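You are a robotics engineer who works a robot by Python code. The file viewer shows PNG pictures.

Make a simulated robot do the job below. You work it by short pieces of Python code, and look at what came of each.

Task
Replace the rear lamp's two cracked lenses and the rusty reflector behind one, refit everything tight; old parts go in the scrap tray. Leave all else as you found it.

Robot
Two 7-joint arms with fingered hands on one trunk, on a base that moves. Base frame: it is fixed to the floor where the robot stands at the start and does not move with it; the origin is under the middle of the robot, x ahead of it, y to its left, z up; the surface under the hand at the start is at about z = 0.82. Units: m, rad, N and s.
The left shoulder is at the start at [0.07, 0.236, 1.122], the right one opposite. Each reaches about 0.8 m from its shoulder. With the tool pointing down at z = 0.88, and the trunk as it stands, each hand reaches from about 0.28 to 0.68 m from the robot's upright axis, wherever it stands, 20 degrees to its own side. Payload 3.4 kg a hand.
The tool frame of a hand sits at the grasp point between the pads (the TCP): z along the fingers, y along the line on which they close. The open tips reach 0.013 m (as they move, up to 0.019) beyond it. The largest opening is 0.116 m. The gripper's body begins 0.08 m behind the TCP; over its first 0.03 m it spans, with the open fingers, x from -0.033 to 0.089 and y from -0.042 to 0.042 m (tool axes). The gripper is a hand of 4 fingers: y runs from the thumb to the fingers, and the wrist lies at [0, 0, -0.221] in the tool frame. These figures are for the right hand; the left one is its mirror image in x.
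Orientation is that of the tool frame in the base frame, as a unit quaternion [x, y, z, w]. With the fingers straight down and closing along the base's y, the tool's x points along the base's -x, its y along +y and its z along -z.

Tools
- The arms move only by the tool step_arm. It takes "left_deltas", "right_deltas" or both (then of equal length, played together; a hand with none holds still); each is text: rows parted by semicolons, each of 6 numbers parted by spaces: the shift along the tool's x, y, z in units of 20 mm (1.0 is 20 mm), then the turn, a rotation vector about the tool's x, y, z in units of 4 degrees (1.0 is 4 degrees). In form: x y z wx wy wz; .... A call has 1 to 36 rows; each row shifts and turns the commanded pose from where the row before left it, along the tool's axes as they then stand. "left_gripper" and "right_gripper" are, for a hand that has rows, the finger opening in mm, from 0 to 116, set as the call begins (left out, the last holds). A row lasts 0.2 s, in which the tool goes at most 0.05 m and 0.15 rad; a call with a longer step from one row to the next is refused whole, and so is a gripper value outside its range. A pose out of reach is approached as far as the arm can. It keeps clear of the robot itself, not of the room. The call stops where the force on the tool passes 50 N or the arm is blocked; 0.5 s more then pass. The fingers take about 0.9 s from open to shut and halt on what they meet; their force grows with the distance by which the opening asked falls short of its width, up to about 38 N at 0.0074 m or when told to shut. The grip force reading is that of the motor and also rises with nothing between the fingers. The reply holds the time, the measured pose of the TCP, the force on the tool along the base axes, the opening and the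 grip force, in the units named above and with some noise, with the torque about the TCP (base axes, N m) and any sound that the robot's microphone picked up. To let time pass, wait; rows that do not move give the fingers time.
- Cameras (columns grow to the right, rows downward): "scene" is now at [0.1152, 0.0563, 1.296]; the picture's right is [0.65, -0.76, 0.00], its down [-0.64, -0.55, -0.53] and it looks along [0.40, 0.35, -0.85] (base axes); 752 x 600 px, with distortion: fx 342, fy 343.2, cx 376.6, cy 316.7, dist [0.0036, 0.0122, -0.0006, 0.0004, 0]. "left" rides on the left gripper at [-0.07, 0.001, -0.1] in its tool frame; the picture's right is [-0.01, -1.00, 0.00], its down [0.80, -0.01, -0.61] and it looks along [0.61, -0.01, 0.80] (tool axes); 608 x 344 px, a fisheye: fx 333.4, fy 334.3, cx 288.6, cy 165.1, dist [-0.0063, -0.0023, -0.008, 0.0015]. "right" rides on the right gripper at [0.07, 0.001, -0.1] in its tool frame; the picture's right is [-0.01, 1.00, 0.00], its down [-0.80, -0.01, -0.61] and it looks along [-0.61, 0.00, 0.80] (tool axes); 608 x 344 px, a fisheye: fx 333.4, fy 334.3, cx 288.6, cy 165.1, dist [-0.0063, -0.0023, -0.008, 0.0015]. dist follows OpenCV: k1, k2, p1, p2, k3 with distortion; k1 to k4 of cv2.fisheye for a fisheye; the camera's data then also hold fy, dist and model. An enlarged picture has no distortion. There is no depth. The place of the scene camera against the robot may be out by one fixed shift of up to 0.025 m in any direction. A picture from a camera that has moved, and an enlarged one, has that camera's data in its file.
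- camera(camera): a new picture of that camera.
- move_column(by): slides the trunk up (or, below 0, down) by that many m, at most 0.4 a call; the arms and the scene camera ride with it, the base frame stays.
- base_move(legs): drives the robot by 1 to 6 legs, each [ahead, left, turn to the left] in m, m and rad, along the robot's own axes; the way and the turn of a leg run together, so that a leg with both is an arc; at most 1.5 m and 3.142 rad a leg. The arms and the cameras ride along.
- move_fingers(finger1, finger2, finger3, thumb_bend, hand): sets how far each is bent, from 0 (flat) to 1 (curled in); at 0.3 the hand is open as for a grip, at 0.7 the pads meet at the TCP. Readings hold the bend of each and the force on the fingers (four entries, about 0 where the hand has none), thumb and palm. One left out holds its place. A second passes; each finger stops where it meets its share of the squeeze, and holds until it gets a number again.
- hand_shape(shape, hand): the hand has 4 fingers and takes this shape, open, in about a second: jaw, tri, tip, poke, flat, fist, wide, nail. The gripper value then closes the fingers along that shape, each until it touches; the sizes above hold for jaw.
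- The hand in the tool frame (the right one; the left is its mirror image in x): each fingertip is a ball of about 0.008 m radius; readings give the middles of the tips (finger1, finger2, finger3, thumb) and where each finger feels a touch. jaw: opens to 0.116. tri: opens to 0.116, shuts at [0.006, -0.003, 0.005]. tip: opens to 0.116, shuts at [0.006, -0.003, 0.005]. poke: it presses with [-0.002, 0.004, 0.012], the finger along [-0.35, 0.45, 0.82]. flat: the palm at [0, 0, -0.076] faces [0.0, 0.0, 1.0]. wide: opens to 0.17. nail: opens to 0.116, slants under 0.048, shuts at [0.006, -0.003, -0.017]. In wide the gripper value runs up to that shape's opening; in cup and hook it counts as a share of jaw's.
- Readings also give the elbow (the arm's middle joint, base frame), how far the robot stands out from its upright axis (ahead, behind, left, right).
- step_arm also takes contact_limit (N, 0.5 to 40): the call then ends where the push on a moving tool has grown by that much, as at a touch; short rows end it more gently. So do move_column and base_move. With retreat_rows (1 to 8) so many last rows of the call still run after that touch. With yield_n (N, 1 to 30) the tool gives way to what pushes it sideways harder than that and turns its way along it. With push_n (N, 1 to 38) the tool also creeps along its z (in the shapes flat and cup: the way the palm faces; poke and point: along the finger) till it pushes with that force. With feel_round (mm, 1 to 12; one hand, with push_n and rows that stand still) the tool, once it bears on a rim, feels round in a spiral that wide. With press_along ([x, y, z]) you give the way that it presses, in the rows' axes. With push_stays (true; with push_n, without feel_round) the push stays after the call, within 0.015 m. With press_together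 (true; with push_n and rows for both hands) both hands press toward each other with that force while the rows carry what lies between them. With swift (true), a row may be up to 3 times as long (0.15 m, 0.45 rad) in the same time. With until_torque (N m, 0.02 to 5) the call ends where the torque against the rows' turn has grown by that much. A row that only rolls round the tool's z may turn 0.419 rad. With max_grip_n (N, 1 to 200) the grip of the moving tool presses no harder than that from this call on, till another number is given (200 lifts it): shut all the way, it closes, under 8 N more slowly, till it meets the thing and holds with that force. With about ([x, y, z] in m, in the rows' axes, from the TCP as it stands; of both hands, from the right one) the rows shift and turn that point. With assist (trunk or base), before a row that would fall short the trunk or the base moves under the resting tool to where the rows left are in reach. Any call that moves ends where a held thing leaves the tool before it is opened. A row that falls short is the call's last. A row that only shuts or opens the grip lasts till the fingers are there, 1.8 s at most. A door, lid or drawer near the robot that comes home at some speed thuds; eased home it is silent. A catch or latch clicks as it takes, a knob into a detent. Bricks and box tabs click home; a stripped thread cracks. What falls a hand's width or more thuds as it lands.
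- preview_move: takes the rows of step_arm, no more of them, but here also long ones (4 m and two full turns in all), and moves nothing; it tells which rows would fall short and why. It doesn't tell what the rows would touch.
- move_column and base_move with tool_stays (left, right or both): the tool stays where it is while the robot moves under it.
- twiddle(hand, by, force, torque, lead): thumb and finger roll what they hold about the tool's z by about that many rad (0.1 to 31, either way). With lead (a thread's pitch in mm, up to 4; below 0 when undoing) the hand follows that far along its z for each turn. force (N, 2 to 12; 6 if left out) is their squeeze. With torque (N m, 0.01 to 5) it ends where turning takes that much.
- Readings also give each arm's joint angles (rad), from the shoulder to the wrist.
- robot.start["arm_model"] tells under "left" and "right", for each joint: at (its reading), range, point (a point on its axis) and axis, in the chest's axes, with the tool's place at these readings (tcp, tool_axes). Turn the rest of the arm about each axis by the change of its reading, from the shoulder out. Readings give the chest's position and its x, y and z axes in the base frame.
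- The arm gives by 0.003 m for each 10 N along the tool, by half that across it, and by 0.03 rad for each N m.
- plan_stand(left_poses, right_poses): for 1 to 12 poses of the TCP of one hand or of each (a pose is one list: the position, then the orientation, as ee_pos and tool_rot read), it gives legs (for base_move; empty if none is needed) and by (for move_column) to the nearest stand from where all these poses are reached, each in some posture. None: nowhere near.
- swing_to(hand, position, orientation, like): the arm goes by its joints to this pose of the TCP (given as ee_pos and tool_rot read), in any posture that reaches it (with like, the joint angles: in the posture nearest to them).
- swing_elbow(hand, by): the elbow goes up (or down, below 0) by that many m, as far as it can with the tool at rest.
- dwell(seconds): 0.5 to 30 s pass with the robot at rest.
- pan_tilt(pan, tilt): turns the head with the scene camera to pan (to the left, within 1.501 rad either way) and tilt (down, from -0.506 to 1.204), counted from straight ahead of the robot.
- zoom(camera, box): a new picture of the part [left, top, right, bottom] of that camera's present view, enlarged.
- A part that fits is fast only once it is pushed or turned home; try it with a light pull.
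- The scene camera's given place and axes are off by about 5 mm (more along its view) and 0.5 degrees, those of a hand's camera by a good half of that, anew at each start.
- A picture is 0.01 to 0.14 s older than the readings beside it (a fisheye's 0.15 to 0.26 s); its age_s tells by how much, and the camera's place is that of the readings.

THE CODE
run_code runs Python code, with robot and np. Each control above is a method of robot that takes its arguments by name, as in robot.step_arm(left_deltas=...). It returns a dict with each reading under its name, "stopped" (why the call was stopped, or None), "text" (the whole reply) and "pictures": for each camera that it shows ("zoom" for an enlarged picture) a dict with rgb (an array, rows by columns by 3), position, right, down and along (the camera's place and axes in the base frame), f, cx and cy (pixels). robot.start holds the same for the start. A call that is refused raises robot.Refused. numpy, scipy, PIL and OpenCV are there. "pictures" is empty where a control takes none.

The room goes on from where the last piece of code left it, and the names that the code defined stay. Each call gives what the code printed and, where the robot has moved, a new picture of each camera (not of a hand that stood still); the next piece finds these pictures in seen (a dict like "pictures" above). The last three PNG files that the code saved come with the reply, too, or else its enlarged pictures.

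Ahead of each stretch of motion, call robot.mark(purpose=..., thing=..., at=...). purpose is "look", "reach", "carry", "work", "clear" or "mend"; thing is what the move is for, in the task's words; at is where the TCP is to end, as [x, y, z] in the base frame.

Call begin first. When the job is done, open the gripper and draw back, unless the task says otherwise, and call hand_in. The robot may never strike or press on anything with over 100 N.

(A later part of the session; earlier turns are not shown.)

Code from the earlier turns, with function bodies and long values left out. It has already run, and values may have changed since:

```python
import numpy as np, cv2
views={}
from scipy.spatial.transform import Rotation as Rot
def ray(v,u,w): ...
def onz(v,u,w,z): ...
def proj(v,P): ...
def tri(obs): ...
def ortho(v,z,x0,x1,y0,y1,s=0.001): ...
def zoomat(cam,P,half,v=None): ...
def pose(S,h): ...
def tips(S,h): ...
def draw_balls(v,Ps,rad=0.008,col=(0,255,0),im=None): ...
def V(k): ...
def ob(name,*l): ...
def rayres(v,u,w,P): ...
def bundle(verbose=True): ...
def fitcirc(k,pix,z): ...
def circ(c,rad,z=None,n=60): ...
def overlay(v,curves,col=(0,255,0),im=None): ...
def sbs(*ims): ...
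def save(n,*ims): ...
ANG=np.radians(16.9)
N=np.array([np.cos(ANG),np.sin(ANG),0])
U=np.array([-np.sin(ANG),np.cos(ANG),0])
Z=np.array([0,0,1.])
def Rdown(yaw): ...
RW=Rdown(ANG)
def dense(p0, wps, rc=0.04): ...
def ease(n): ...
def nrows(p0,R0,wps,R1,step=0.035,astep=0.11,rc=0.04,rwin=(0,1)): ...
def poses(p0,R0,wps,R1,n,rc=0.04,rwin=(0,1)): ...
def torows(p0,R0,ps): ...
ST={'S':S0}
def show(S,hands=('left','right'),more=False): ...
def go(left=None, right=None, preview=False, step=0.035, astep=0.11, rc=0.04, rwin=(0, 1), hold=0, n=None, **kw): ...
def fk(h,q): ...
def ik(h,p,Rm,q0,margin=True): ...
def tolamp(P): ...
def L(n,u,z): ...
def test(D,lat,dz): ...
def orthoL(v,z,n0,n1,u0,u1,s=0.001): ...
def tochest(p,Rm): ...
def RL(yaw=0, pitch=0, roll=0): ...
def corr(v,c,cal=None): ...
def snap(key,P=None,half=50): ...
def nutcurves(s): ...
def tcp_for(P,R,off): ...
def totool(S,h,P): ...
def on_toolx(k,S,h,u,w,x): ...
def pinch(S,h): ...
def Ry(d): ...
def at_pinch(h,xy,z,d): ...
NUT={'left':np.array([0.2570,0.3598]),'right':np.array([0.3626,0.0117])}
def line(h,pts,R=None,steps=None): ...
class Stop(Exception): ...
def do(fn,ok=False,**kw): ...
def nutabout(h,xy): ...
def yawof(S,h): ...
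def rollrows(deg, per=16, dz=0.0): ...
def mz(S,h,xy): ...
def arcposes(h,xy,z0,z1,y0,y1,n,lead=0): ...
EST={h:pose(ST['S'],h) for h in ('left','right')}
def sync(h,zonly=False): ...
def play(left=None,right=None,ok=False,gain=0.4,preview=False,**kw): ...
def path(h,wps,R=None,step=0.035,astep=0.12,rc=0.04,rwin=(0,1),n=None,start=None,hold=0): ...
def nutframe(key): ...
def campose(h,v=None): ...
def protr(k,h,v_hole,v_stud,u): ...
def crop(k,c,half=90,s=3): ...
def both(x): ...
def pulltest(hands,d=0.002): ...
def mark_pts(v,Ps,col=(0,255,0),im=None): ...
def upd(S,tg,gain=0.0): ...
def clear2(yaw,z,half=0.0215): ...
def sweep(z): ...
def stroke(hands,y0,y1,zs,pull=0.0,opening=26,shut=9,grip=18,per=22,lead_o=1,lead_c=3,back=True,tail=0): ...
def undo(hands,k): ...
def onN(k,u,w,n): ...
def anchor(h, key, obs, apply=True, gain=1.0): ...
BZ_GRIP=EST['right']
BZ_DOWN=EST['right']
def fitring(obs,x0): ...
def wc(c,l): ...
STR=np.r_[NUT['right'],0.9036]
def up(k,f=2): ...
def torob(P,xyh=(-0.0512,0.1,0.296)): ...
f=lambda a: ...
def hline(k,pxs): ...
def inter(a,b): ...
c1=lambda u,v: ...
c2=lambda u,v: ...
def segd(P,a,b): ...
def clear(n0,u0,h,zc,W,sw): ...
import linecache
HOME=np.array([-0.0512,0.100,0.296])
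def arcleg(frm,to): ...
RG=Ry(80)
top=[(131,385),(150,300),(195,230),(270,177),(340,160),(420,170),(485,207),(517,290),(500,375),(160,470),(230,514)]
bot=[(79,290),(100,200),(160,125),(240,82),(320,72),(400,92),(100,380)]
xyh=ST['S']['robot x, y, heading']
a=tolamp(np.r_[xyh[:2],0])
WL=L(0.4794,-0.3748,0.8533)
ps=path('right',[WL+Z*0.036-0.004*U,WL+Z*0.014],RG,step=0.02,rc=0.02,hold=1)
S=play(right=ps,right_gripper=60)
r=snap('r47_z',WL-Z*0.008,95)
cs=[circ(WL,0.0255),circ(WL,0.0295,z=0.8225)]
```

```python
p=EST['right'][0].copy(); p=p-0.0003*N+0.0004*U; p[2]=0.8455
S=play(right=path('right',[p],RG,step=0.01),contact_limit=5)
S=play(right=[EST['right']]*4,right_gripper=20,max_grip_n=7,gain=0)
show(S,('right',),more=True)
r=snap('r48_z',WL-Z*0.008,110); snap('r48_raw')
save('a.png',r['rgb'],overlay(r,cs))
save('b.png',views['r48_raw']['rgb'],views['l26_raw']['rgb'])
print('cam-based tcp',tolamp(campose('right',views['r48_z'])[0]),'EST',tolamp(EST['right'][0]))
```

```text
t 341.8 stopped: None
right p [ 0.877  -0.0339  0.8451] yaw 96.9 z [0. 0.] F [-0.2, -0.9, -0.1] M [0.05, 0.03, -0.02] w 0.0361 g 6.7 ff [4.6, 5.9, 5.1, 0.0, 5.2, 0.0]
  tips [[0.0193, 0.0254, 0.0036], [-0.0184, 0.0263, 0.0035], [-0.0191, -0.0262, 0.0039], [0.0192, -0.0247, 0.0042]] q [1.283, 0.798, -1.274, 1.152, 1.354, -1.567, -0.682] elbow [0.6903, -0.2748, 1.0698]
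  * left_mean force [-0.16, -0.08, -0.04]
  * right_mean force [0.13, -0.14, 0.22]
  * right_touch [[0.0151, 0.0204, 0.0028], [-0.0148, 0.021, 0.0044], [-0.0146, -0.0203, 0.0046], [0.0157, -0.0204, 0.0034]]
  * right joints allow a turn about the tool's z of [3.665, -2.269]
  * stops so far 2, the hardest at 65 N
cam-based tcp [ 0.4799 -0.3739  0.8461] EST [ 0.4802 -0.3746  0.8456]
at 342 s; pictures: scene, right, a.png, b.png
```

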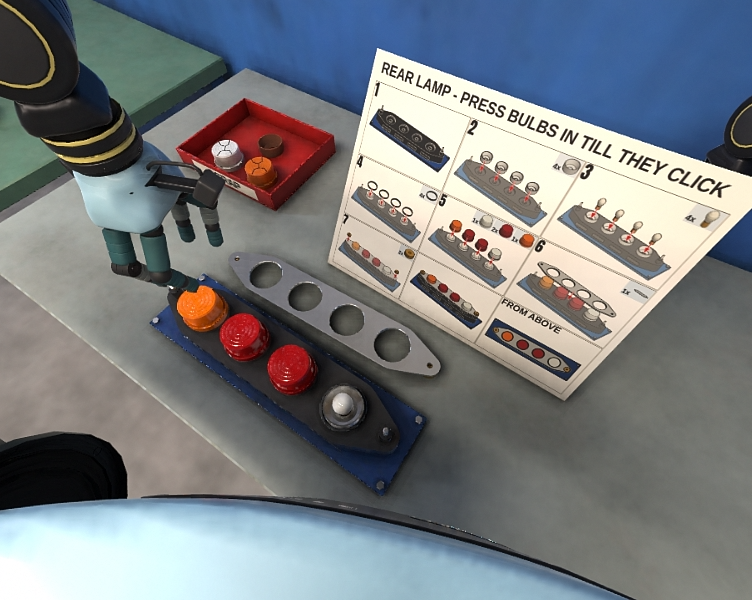

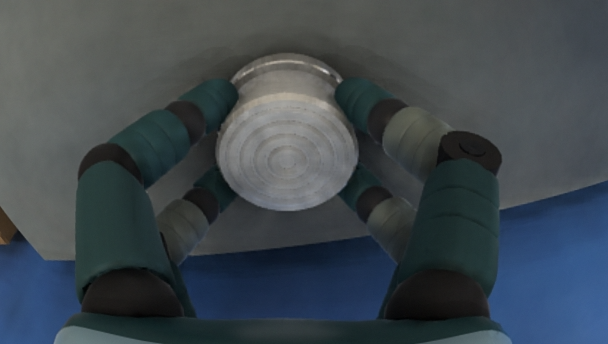

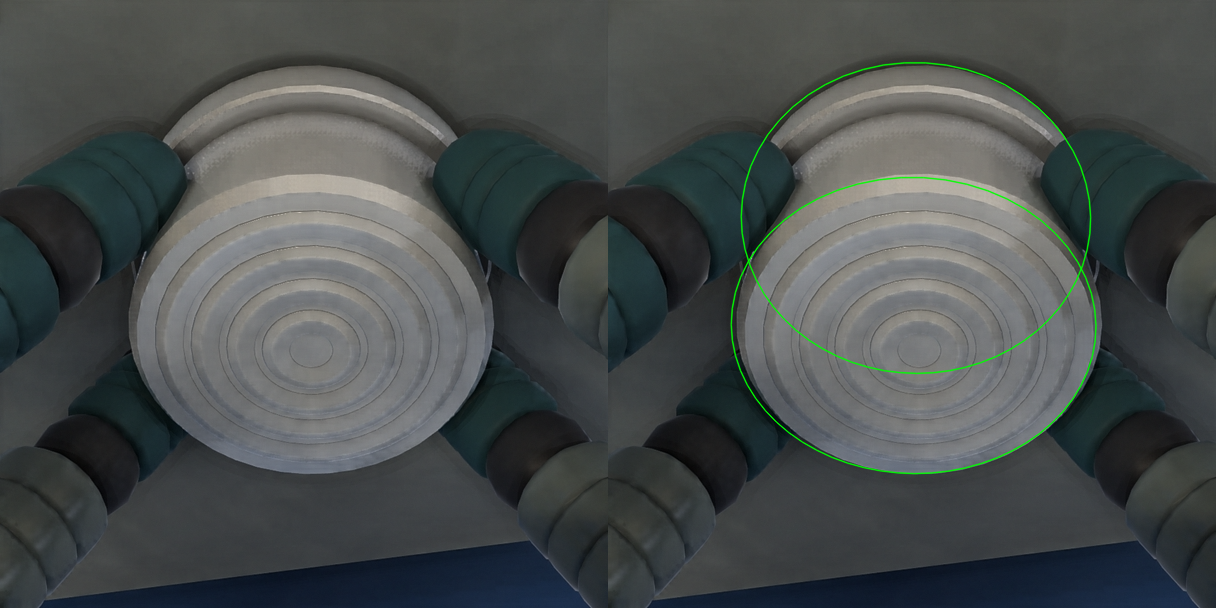

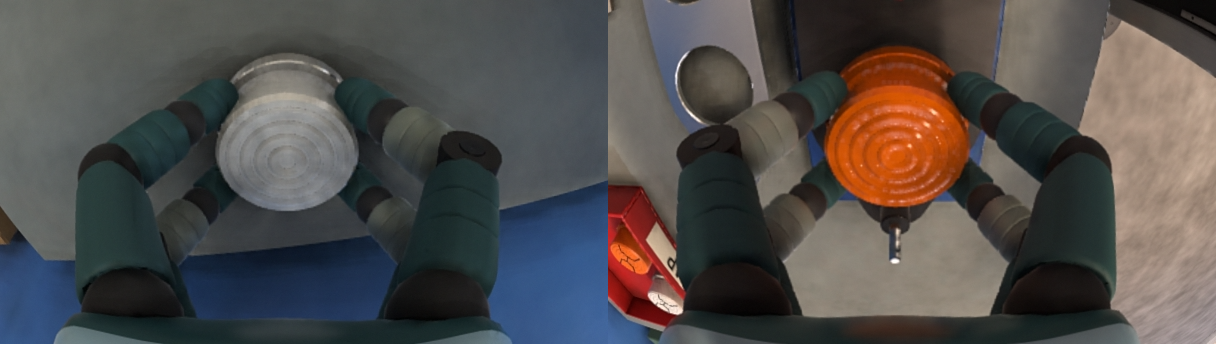

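```python
WGRIP=EST['right']
robot.mark(purpose='carry',thing='new white lens',at=list(L(0,-0.12,0.8985)))
p=EST['right'][0]
ps=path('right',[p+Z*0.035,L(0.468,-0.44,0.915),L(0.43,-0.515,0.945),L(0.325,-0.53,0.96)],RG,step=0.028,rc=0.03)
assert play(right=ps,preview=True)
S=play(right=ps)
show(S,('right',))
assert min(S['right_finger forces'][:3])>2
leg=arcleg(S['robot x, y, heading'],HOME); print(leg)
S=do('base_move',legs=[leg],ok=True)
show(S,more=True); xyh=S['robot x, y, heading']; print(xyh,tolamp(np.r_[xyh[:2],0]),np.degrees(xyh[2]-ANG))
sync('left'); sync('right')
print(tolamp(EST['right'][0]),tolamp(EST['left'][0]),tolamp(np.array(S['right_elbow'])))
```

```text
14 every row is in reach
t 345.1 stopped: None
right p [ 0.7743 -0.2279  0.9603] yaw 96.8 z [0.004 0.   ] F [-0.1, 0.1, 0.2] M [0.01, 0.01, 0.01] w 0.036 g 7.0 ff [4.8, 6.1, 5.3, 0.0, 5.5, 0.0]
  * right_touch [[0.0148, 0.0202, 0.0038], [-0.0147, 0.021, 0.0043], [-0.0151, -0.021, 0.0039], [0.016, -0.0195, 0.0039]]
  * right joints allow a turn about the tool's z of [3.491, -2.269]
  * stops so far 2, the hardest at 65 N
[-0.1263486606347869, 0.32870503603483053, -0.38600000000000007]
t 347.5 stopped: None
left p [0.1807 0.4728 0.9803] yaw 17.1 z [-0.008  0.003] F [-0.2, -0.2, -0.8] M [0.0, 0.02, 0.01] w 0.0501 g 0.1 ff [0.0, 0.0, 0.0, 0.1, 0.1, 0.1]
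  tips [[-0.019, 0.0322, 0.0038], [0.0189, 0.033, 0.0046], [0.0202, -0.0336, 0.0055], [-0.0193, -0.0332, 0.0042]] q [1.662, 1.421, -1.361, 2.34, 1.792, -1.78, 0.939] elbow [-0.0706, 0.6279, 1.1325]
right p [ 0.4282 -0.193   0.9596] yaw 75.2 z [0.    0.002] F [0.1, 0.7, 0.0] M [-0.01, 0.03, 0.01] w 0.0364 g 7.6 ff [5.3, 6.1, 5.3, 0.0, 5.8, 0.0]
  tips [[0.0193, 0.0254, 0.0036], [-0.0186, 0.0249, 0.0042], [-0.0192, -0.026, 0.004], [0.0192, -0.0247, 0.0042]] q [1.316, 1.642, -1.136, 2.0, 1.663, -1.726, -0.639] elbow [0.1758, -0.3583, 1.1289]
  * right_touch [[0.0152, 0.0199, 0.0041], [-0.0159, 0.0209, 0.003], [-0.0154, -0.021, 0.0036], [0.0162, -0.0203, 0.0034]]
  * stops so far 2, the hardest at 65 N
[-0.0541, 0.1027, 0.308] [-0.3713  0.0266  0.    ] 0.7471000900293568
[ 0.0042 -0.3965  0.9596] [-0.039   0.3125  0.9803] [-0.2853 -0.4813  1.1289]
at 348 s; pictures: scene, right, left
```

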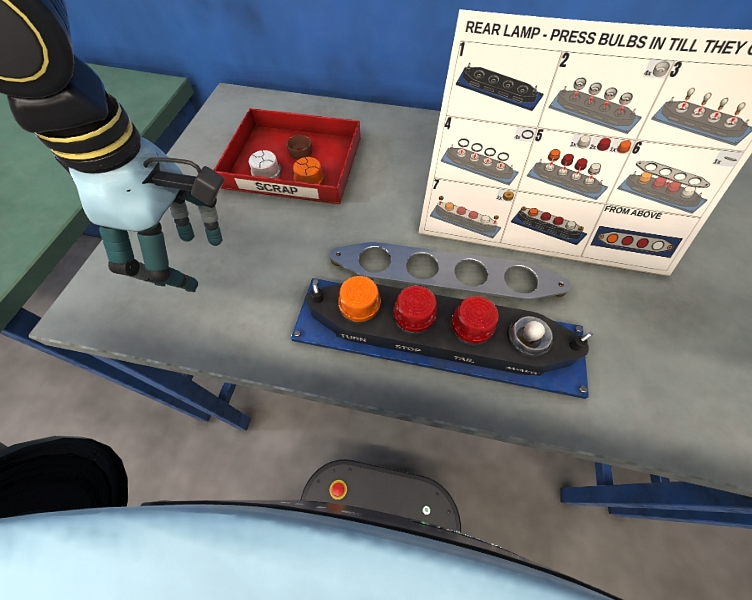

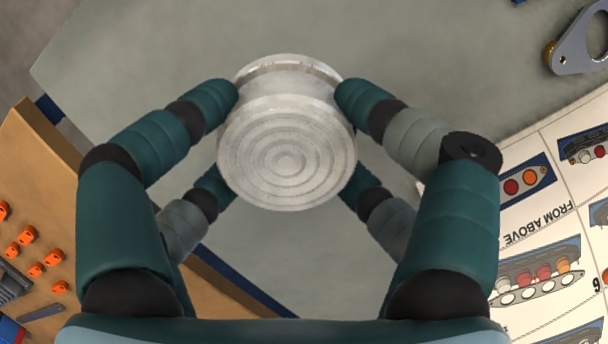

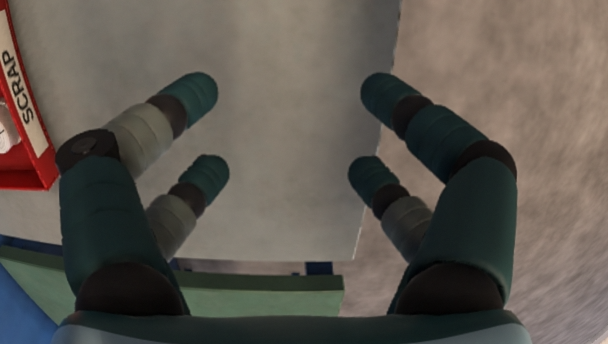

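```python
vz=snap('s52_z',L(0,0,0.88),160)
cs2=[circ(L(0,u,0.9053),0.0255) for u in (0.12,0.04,-0.04)]+[circ(L(0,-0.12,0.88),0.025),circ(np.r_[NUT['left'][:2],0.9036],0.003),circ(np.r_[NUT['right'][:2],0.9036],0.003)]
im0=overlay(vz,cs2)
ps=path('right',[L(0,-0.17,0.955),L(0,-0.12,0.945),L(0,-0.12,0.928)],RW,step=0.035,rc=0.02,rwin=(0,0.85),hold=1)
assert play(right=ps,preview=True)
S=play(right=ps)
show(S,('right',))
r=snap('r49_z',L(0,-0.12,0.90),120); snap('r49_raw'); vs=snap('s53_w',L(0,-0.125,0.895),50)
cs3=[circ(L(0,-0.12,0.88),0.025),circ(L(0,-0.12,0.873),0.0295),circ(np.r_[NUT['right'][:2],0.9036],0.003)]
save('a.png',im0,overlay(vs,cs3))
save('b.png',r['rgb'],overlay(r,cs3))
print('cam-based tcp',tolamp(campose('right',views['r49_z'])[0]),'EST',tolamp(EST['right'][0]))
```

```text
14 every row is in reach
t 350.6 stopped: None
right p [0.3436 0.0707 0.9268] yaw 16.9 z [-0.    -0.007] F [-0.2, 0.0, 0.4] M [0.0, -0.02, 0.0] w 0.0369 g 6.9 ff [5.2, 6.0, 5.3, 0.0, 6.4, 0.0]
  * right_touch [[0.0153, 0.0202, 0.0037], [-0.016, 0.0211, 0.004], [-0.0151, -0.0207, 0.0045], [0.0157, -0.0191, 0.004]]
  * right joints allow a turn about the tool's z of [1.571, -4.189]
  * stops so far 2, the hardest at 65 N
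cam-based tcp [-0.0006 -0.1189  0.9273] EST [-0.     -0.1198  0.9275]
at 351 s; pictures: scene, right, a.png, b.png
```

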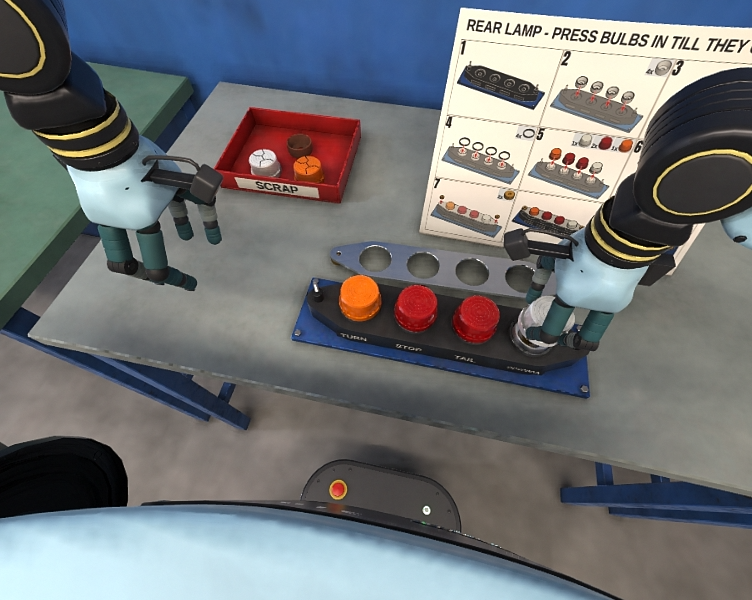

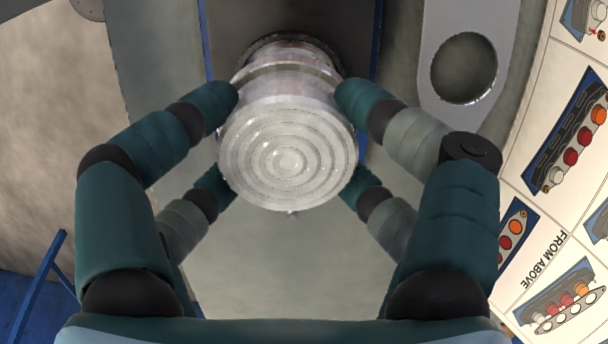

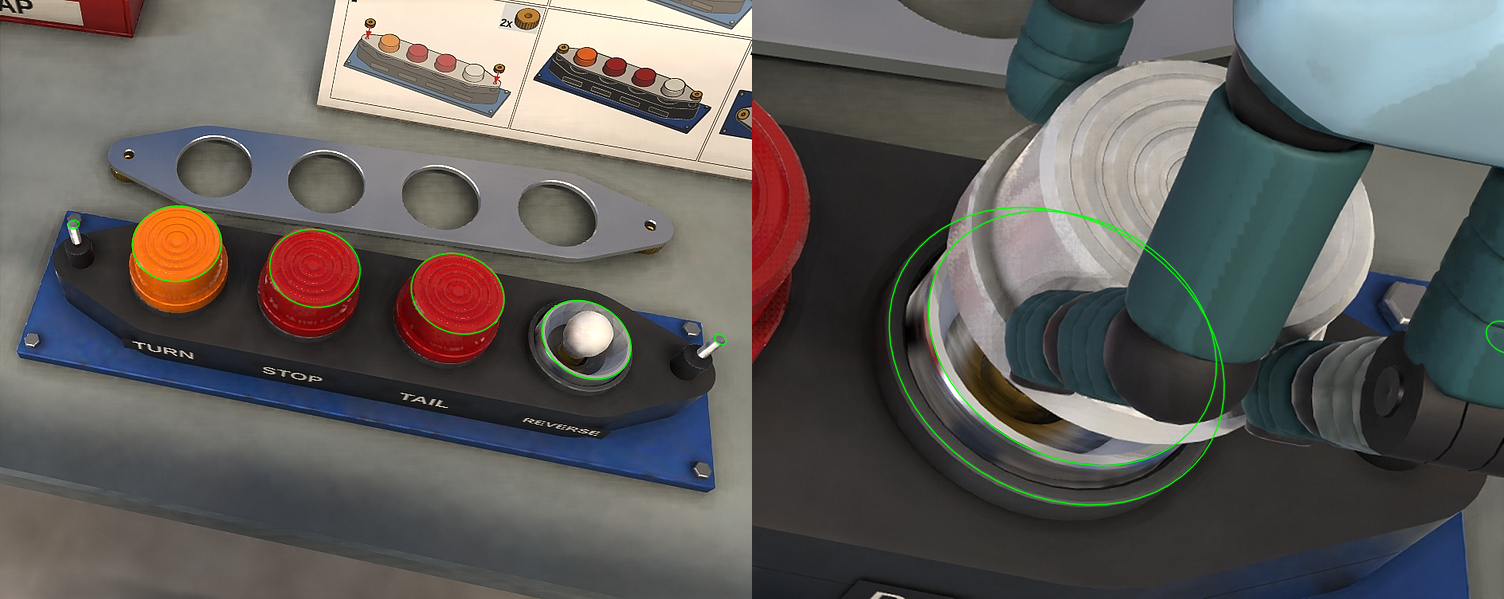

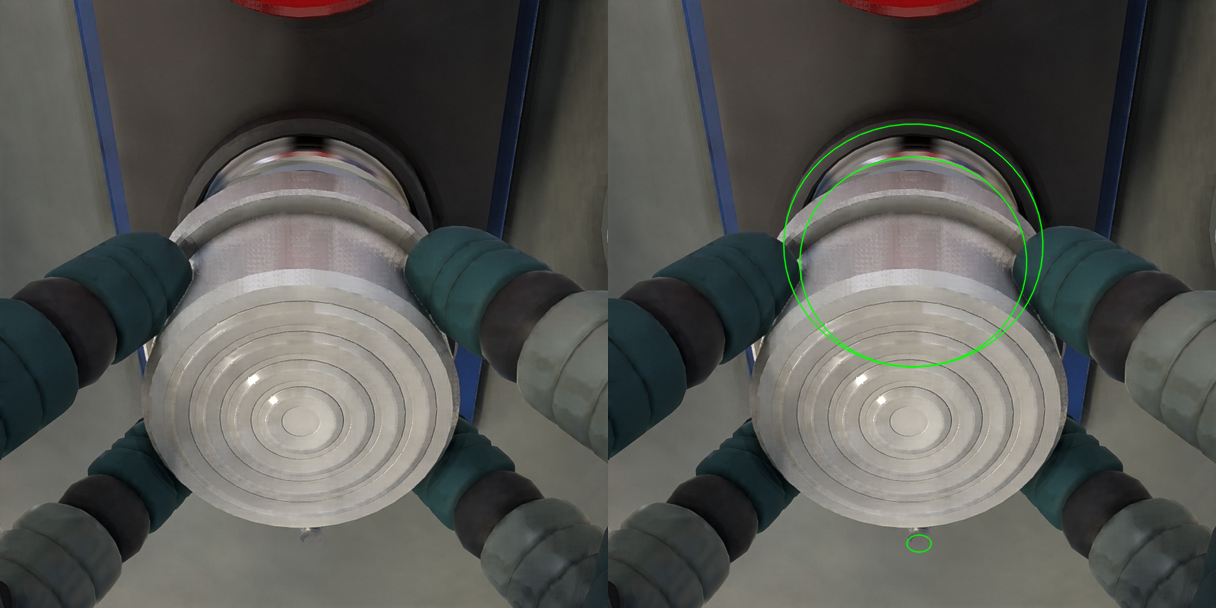

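```python
tc=campose('right',views['r49_z'])[0]
top=[(143,400),(160,340),(215,290),(300,269),(385,290),(440,340),(459,405),(430,470),(370,514),(300,527),(225,510),(170,465)]
for dz in (0.006,0.0075):
    c=fitcirc('r49_z',top,tc[2]+dz); print('top',dz,tolamp(np.r_[c[0],0]),c[1:])
bot=[(170,238),(200,205),(245,178),(300,168),(355,177),(400,203),(428,232)]
c=fitcirc('r49_z',bot,tc[2]-0.0235); print('flange',tolamp(np.r_[c[0],0]),c[1:])
ring=[(178,222),(200,175),(245,135),(305,118),(365,132),(410,168),(435,222)]
for z in (0.868,0.87):
    c=fitcirc('r49_z',ring,z); print('ring',z,tolamp(np.r_[c[0],0]),c[1:])
rim=[(228,185),(260,166),(305,157),(350,165),(385,186)]
c=fitcirc('r49_z',rim,0.88); print('rim',tolamp(np.r_[c[0],0]),c[1:])
ST_=np.r_[NUT['right'][:2],0.9036]
print(tolamp(ST_),STR)
for k in ('r49_raw','r41_raw','r28_raw','r26_raw','r43_raw'): print(k,proj(V(k),ST_))
r=snap('r49_st',ST_,35); vs2=snap('s53_l',L(0,-0.12,0.89),35)
cs4=[circ(L(0,-0.12,0.88),0.025),circ(L(0,-0.12,0.873),0.0295),circ(ST_,0.003)]
lc=L(0,-0.12,0)
save('a.png',overlay(r,cs4),overlay(vs2,[circ(lc,0.0295,z=tc[2]-0.0245),circ(lc,0.0255,z=tc[2]+0.0068)]+cs4))
```

```text
top 0.006 [-0.0005 -0.1197  0.    ] (np.float64(0.0256), 0.0002)
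top 0.0075 [-0.0005 -0.1186  0.    ] (np.float64(0.0252), 0.0002)
flange [-0.0006 -0.1179  0.    ] (np.float64(0.0285), 0.0001)
ring 0.868 [ 0.0005 -0.1214  0.    ] (np.float64(0.0303), 0.0002)
ring 0.87 [ 0.0005 -0.1205  0.    ] (np.float64(0.03), 0.0002)
rim [ 0.0002 -0.1205  0.    ] (np.float64(0.0254), 0.0)
[ 0.001  -0.1816  0.9036] [0.3626 0.0117 0.9036]
r49_raw [[292.1569 218.556 ]]
r41_raw [[293.4883 157.9241]]
r28_raw [[291.1593 158.9158]]
r26_raw [[287.7359 241.2529]]
r43_raw [[290.5057 238.6149]]
at 351 s; pictures: a.png
```

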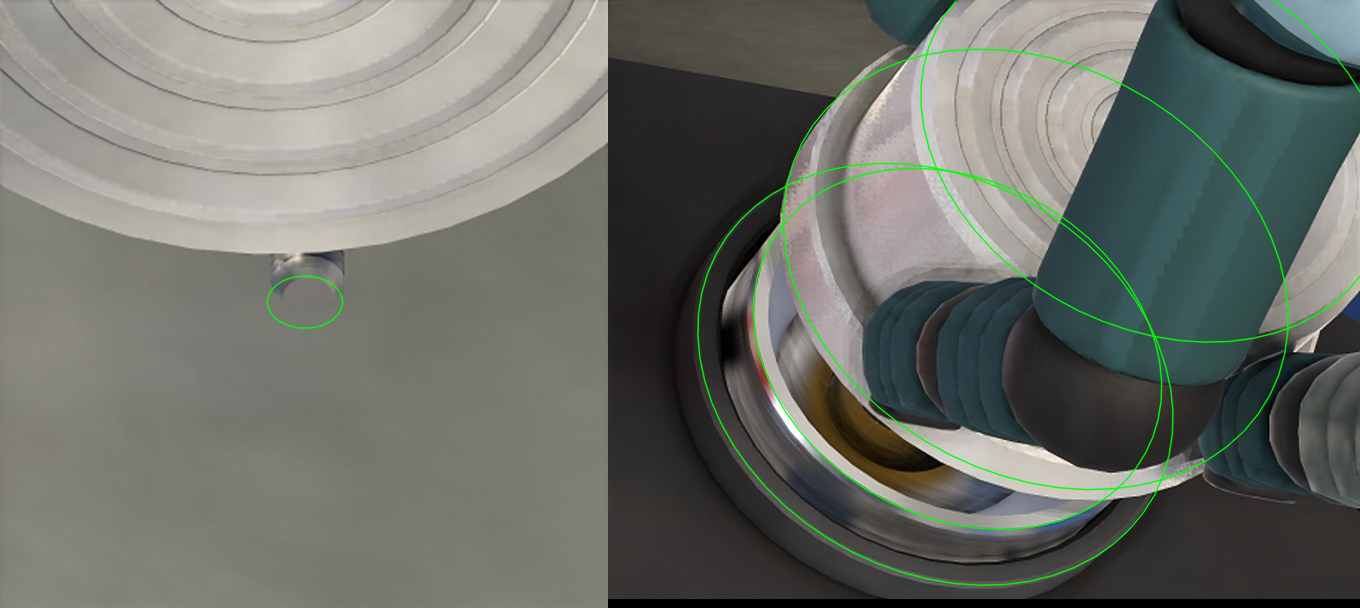

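```python
p=EST['right'][0]+0.0008*N-0.0012*U
ps=[(np.r_[p[:2],z],RW) for z in (0.922,0.915,0.910,0.906,0.903,0.900,0.898,0.8965,0.895,0.895)]
S=play(right=ps,contact_limit=3,ok=True)
show(S,('right',))
r=snap('r50_z',L(0,-0.12,0.89),120); snap('r50_raw'); vs=snap('s54_w',L(0,-0.12,0.885),40)
cs3=[circ(L(0,-0.12,0.9053),0.0255),circ(L(0,-0.12,0.873),0.0295)]
save('a.png',vs['rgb'],overlay(vs,cs3))
save('b.png',r['rgb'],overlay(r,cs3))
print('cam-based tcp',tolamp(campose('right',views['r50_z'])[0]),'EST',tolamp(EST['right'][0]))
```

```text
t 353.1 stopped: stopped in row 10 (right hand): the force on the tool changed by as much as was asked; the commanded pose now lies on the row's line, as far along as the tool got
right p [0.345  0.0702 0.8996] yaw 16.9 z [ 0.001 -0.006] F [0.8, -0.4, 2.4] M [0.0, -0.01, -0.03] w 0.037 g 6.8 ff [5.7, 6.4, 5.8, 0.0, 6.6, 0.0]
  * right_touch [[0.0155, 0.0194, 0.0034], [-0.0169, 0.0215, 0.0031], [-0.0144, -0.0216, 0.004], [0.015, -0.0194, 0.0043]]
  * right joints allow a turn about the tool's z of [1.745, -4.189]
  * stops so far 2, the hardest at 65 N
  * stopped in row 10 (right hand) the force on the tool changed by as much as was asked; the commanded pose now lies on the row's line, as far along as the tool got
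cam-based tcp [-0.0006 -0.1191  0.8986] EST [ 0.001  -0.1204  0.8989]
at 353 s; pictures: scene, right, a.png, b.png
```

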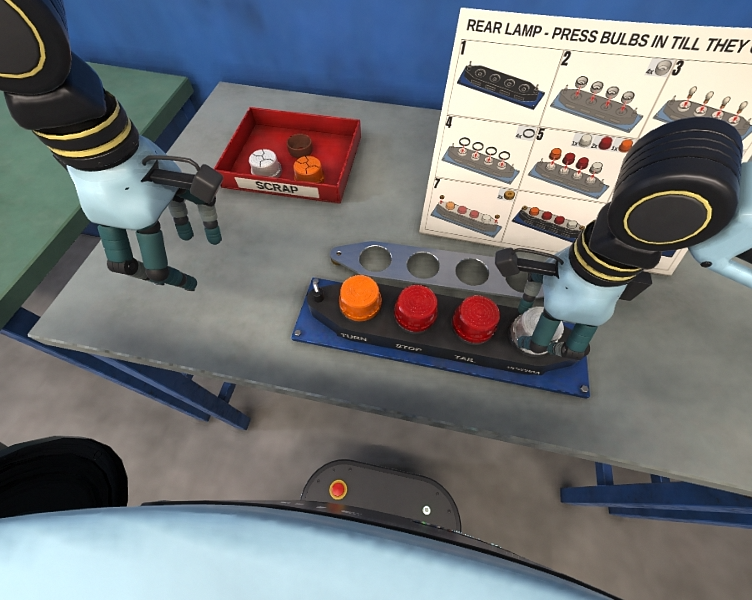

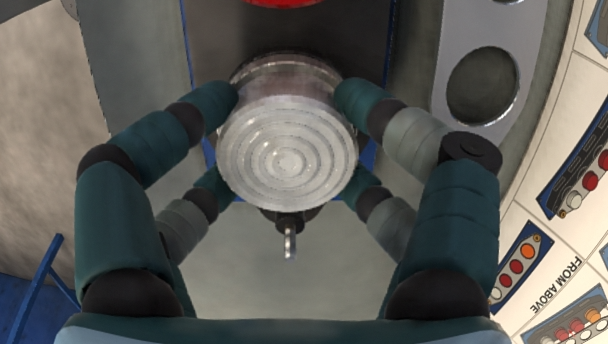

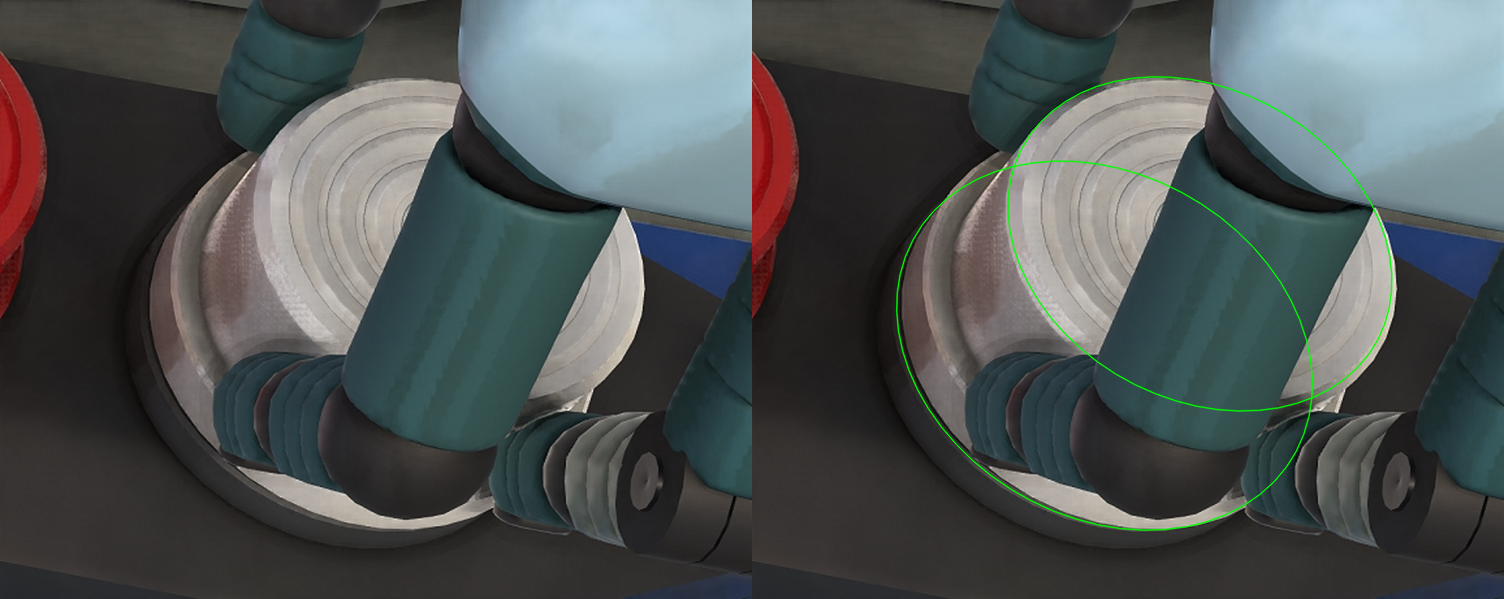

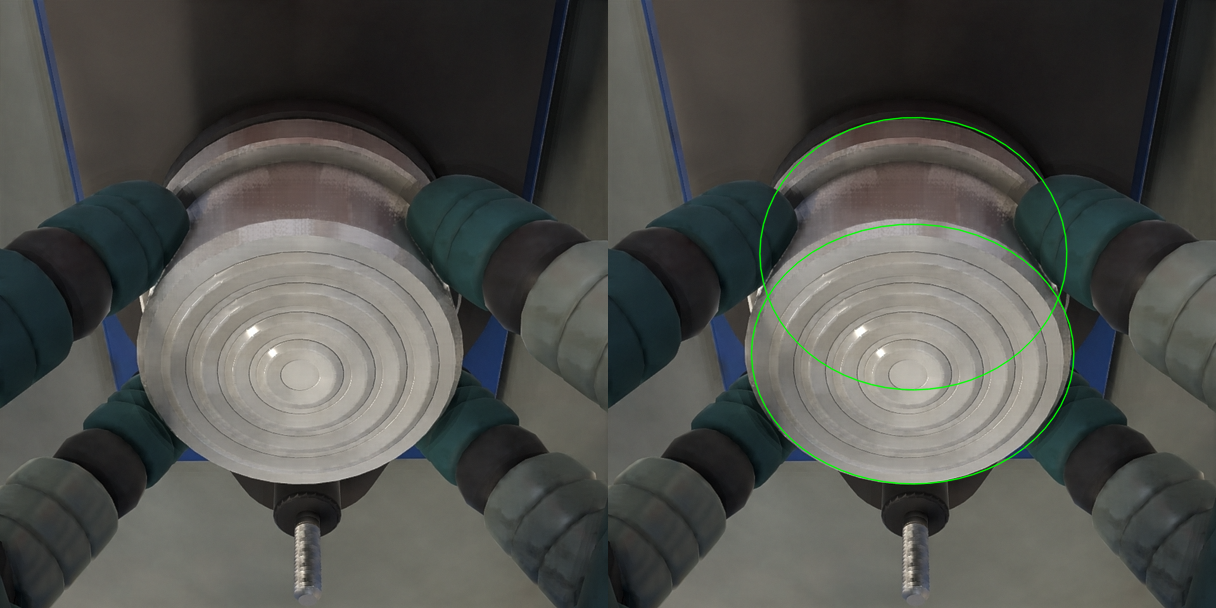

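```python
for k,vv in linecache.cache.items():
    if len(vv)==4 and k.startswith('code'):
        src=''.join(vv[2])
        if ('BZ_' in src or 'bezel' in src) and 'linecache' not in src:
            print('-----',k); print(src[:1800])
print(tolamp(BZ_DOWN[0]),tolamp(BZ_GRIP[0]),np.degrees((BZ_DOWN[1]*RW.inv()).as_rotvec()),np.degrees((BZ_GRIP[1]*RW.inv()).as_rotvec()))
```

```text
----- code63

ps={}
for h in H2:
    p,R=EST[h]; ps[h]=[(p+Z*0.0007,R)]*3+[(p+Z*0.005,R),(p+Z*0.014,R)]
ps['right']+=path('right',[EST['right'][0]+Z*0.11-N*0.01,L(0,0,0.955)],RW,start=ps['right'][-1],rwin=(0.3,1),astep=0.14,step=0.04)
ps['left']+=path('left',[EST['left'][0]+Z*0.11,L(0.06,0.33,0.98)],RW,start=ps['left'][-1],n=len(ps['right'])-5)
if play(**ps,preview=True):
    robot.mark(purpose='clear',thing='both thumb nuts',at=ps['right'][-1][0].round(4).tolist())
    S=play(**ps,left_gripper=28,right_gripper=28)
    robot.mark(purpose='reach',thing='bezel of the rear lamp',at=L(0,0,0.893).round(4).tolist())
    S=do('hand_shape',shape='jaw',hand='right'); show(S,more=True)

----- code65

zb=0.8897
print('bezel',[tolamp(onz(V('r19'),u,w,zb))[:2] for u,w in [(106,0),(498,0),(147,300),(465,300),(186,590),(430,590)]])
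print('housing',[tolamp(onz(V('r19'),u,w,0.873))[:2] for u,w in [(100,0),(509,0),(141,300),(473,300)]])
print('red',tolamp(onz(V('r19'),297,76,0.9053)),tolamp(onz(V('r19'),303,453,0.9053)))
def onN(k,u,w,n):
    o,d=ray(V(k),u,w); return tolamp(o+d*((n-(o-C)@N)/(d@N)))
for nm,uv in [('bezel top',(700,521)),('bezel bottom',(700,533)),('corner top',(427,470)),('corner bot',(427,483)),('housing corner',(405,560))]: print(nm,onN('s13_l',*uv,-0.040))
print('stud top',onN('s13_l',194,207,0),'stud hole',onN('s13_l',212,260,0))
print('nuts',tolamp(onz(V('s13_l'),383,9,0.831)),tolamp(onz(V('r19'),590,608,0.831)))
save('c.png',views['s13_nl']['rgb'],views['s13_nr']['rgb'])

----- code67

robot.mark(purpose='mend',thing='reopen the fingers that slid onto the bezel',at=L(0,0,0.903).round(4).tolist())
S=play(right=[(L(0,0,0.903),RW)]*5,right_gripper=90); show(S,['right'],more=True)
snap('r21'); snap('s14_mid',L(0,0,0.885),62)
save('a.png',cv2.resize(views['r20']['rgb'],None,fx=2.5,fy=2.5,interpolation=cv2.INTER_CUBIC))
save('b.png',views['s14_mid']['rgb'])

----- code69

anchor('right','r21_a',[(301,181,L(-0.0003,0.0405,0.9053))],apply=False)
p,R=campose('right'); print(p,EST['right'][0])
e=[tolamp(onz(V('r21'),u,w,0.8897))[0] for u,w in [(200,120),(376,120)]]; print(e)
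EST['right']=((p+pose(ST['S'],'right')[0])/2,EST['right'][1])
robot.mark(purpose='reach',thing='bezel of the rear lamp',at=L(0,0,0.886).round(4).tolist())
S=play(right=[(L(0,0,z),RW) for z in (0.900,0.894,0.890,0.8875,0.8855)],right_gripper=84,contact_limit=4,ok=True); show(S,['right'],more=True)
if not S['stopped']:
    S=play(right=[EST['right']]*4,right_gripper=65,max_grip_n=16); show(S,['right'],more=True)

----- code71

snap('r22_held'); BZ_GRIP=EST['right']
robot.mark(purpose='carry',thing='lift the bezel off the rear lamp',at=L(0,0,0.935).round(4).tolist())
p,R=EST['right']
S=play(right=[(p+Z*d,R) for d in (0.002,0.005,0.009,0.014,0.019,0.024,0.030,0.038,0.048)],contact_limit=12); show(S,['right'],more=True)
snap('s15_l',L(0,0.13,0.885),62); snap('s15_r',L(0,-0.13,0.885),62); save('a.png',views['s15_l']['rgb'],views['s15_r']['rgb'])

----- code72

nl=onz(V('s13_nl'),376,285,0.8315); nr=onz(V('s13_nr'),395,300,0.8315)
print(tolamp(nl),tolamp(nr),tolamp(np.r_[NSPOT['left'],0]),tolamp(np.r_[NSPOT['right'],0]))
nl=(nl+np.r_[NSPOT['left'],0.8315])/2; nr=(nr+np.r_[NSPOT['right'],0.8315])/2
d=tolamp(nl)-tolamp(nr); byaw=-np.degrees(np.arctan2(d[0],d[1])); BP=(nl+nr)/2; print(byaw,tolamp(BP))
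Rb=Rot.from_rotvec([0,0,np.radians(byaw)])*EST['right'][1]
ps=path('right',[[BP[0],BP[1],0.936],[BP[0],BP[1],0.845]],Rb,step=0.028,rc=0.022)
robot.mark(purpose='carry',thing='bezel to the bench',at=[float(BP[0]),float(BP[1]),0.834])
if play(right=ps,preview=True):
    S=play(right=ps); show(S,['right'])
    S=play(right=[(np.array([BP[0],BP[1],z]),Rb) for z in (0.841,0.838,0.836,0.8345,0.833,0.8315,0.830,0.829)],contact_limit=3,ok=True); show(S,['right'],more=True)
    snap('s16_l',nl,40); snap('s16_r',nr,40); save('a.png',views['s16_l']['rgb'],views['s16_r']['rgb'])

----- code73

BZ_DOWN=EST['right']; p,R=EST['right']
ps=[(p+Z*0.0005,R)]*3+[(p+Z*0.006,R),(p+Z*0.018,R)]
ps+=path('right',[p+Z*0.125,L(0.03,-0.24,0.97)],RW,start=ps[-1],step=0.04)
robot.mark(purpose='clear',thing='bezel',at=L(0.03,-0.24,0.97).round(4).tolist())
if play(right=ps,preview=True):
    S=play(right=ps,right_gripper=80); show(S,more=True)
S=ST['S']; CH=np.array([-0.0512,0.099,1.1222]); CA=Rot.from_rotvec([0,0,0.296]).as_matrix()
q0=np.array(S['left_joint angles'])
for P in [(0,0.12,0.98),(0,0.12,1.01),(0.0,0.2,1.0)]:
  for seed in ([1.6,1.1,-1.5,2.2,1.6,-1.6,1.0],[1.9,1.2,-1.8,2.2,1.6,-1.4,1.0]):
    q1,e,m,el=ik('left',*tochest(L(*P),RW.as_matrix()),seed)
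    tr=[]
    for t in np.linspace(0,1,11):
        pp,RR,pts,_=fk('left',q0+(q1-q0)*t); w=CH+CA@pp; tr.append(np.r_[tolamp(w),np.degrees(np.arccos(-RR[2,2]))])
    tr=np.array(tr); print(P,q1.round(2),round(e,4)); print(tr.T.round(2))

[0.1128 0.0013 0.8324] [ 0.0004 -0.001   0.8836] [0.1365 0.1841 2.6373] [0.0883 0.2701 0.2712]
at 353 s; pictures: none, as the robot has not moved
```

```python
p,R=EST['right']
robot.mark(purpose='clear',thing='new white lens',at=list(p+Z*0.03))
ps=[(p+Z*0.0003,R)]*3+[(p+Z*0.008,R),(p+Z*0.022,R)]
S=play(right=ps,right_gripper=56)
Rb=Rot.from_rotvec([0,0,np.radians(2.4)])*RW
B0=L(0.1128,0.0013,0)
robot.mark(purpose='reach',thing='bezel',at=list(B0+Z*0.8325))
ps=path('right',[L(0,-0.12,0.94),B0+Z*0.94,B0+Z*0.862],Rb,step=0.035,rc=0.025,hold=1)
assert play(right=ps,preview=True)
S=play(right=ps,right_gripper=80)
show(S,('right',))
r=snap('r51_z',B0+Z*0.8355,150); vs=snap('s55',L(0.05,0,0.86),160)
save('a.png',r['rgb'],vs['rgb'])
vs=snap('s55_w',L(0,-0.12,0.885),45); va=snap('s55_a',L(0,0.12,0.885),45)
save('b.png',vs['rgb'],va['rgb'])
print('cam-based tcp',tolamp(campose('right',views['r51_z'])[0]),'EST',tolamp(EST['right'][0]))
```

```text
11 every row is in reach
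t 357.9 stopped: None
right p [0.4156 0.2191 0.8629] yaw 19.2 z [ 0.002 -0.004] F [0.6, 0.1, 0.0] M [-0.05, 0.03, -0.01] w 0.08 g 0.1 ff [0.1, 0.1, 0.0, 0.0, 0.0, 0.1]
  * right joints allow a turn about the tool's z of [1.92, -4.014]
  * stops so far 2, the hardest at 65 N
cam-based tcp [0.1126 0.0027 0.862 ] EST [0.1125 0.0014 0.8624]
at 358 s; pictures: scene, right, a.png, b.png
```

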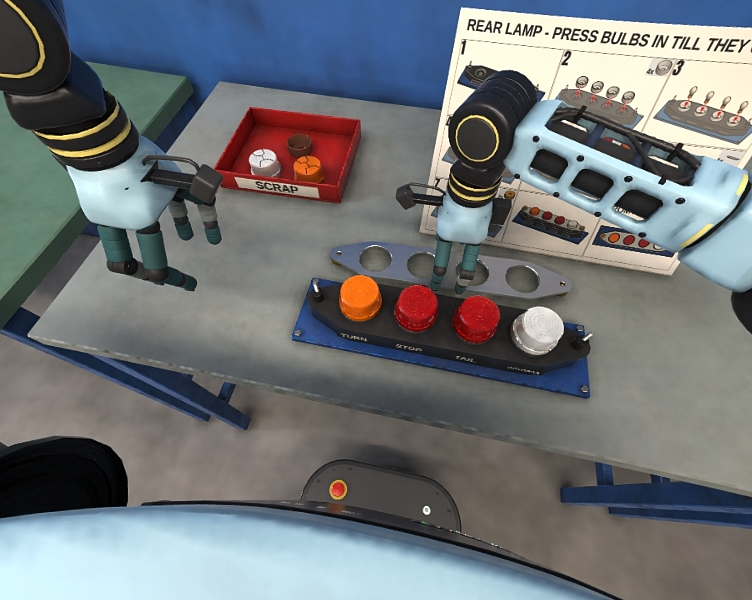

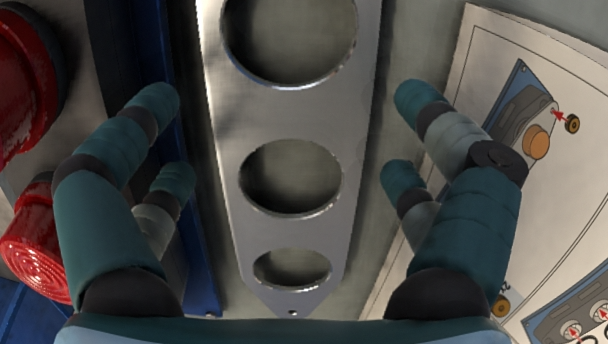

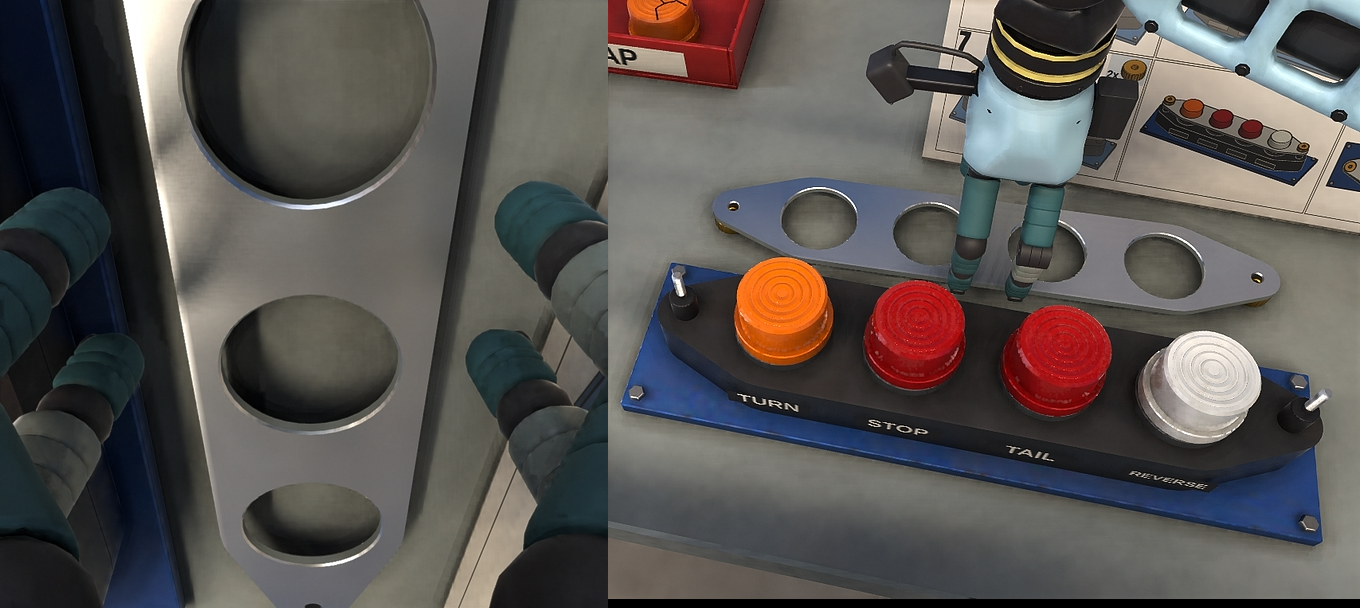

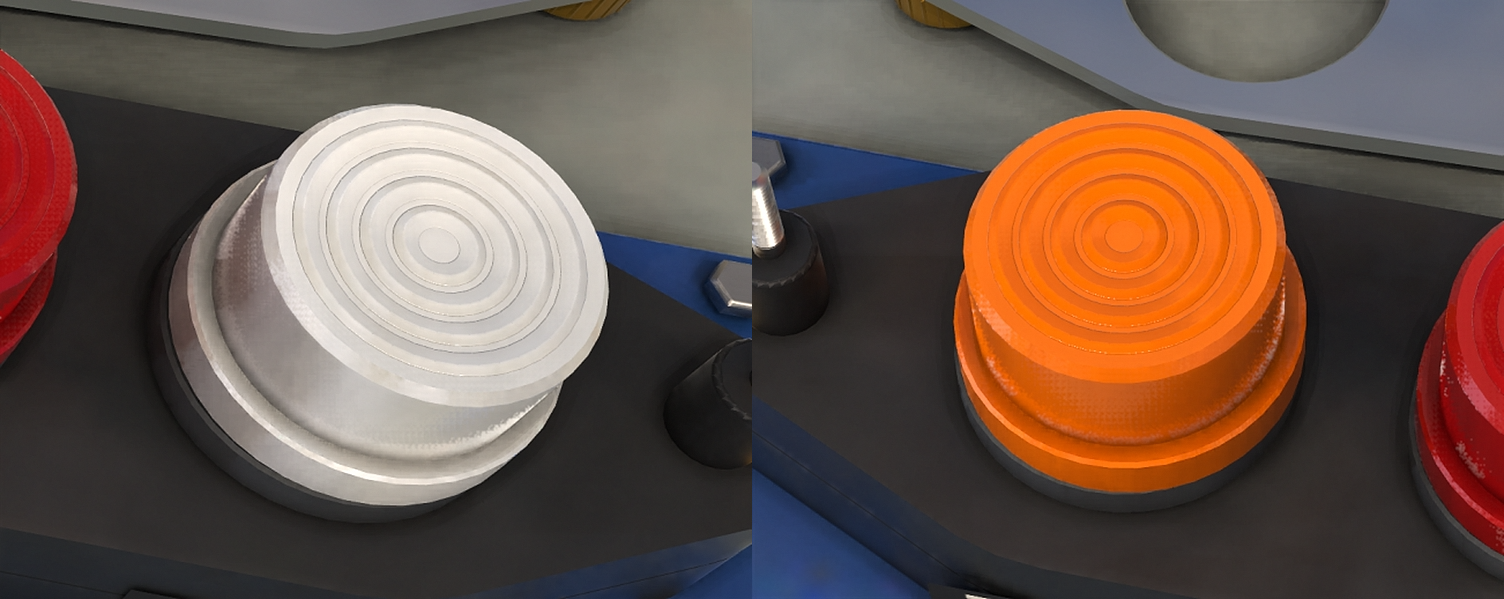

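```python
zb=0.8355
v=V('r51_z')
print('edges',[tolamp(onz(v,u,w,zb))[:2] for u,w in [(125,0),(489,0),(178,300),(443,300),(218,530),(406,530)]])
h1=[(179,70),(195,140),(245,193),(310,209),(375,190),(420,135),(436,65)]
h2=[(220,362),(245,315),(310,295),(372,313),(401,360),(375,412),(312,433),(247,415)]
h3=[(242,522),(270,492),(312,483),(355,492),(381,521),(355,556),(312,565),(268,556)]
for hh in (h1,h2,h3):
    c=fitcirc('r51_z',hh,zb); print(tolamp(np.r_[c[0],0]),c[1:])
print('stud holes',tolamp(onz(V('s55'),734-608,206,zb)),tolamp(onz(V('s55'),1257-608,277,zb)))
print('lens tops',[tolamp(onz(V('s55'),u-608,w,0.9053))[:2] for u,w in [(783,293),(918,317),(1063,343),(1217,370)]])
print('w/a',tolamp(onz(V('s55_w'),438,244,0.9053)),tolamp(onz(V('s55_a'),1124-752,237,0.9053)))
```

```text
edges [array([0.076 , 0.0575]), array([0.1472, 0.0594]), array([ 0.0787, -0.0129]), array([ 0.1505, -0.0107]), array([ 0.0826, -0.1187]), array([ 0.1547, -0.1162])]
[0.1121 0.0416 0.    ] (np.float64(0.0272), 0.0002)
[ 0.1153 -0.037   0.    ] (np.float64(0.0269), 0.0002)
[ 0.1185 -0.1156  0.    ] (np.float64(0.0263), 0.0002)
stud holes [0.1082 0.1834 0.8355] [ 0.1225 -0.1816  0.8355]
lens tops [array([0.001 , 0.1195]), array([0.0011, 0.0415]), array([ 0.001 , -0.0396]), array([ 0.0012, -0.1227])]
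w/a [ 0.0007 -0.1207  0.9053] [0.0008 0.1201 0.9053]
at 358 s; pictures: none, as the robot has not moved
```

```python
p=EST['right'][0]+0.0012*N-0.001*U
ps=[(np.r_[p[:2],z],Rb) for z in (0.856,0.848,0.842,0.838,0.8355,0.834,0.8335)]
S=play(right=ps,contact_limit=3,ok=True); show(S,['right'],more=True)
r=snap('r52_raw')
save('a.png',r['rgb'],views['r22_held']['rgb'])
print('cam-based tcp',tolamp(campose('right',views['r52_raw'])[0]),'EST',tolamp(EST['right'][0]))
```

```text
t 359.9 stopped: None
right p [0.4182 0.2195 0.8324] yaw 19.2 z [ 0.    -0.003] F [0.4, -1.4, 0.7] M [0.06, -0.05, -0.03] w 0.08 g 0.1 ff [0.8, 0.0, 0.0, 0.1, 0.0, 0.1]
  tips [[0.0187, 0.048, 0.005], [-0.0191, 0.0479, 0.0053], [-0.0189, -0.0482, 0.005], [0.0183, -0.048, 0.0047]] q [1.344, 0.333, -1.48, 1.487, 1.354, -1.569, 1.114] elbow [0.3512, -0.0801, 1.0606]
  * right_touch [[0.0199, 0.0536, 0.0132], None, None, None]
  * right joints allow a turn about the tool's z of [1.92, -4.014]
  * stops so far 2, the hardest at 65 N
cam-based tcp [0.1151 0.0014 0.8331] EST [0.114  0.0007 0.8331]
at 360 s; pictures: scene, right, a.png
```

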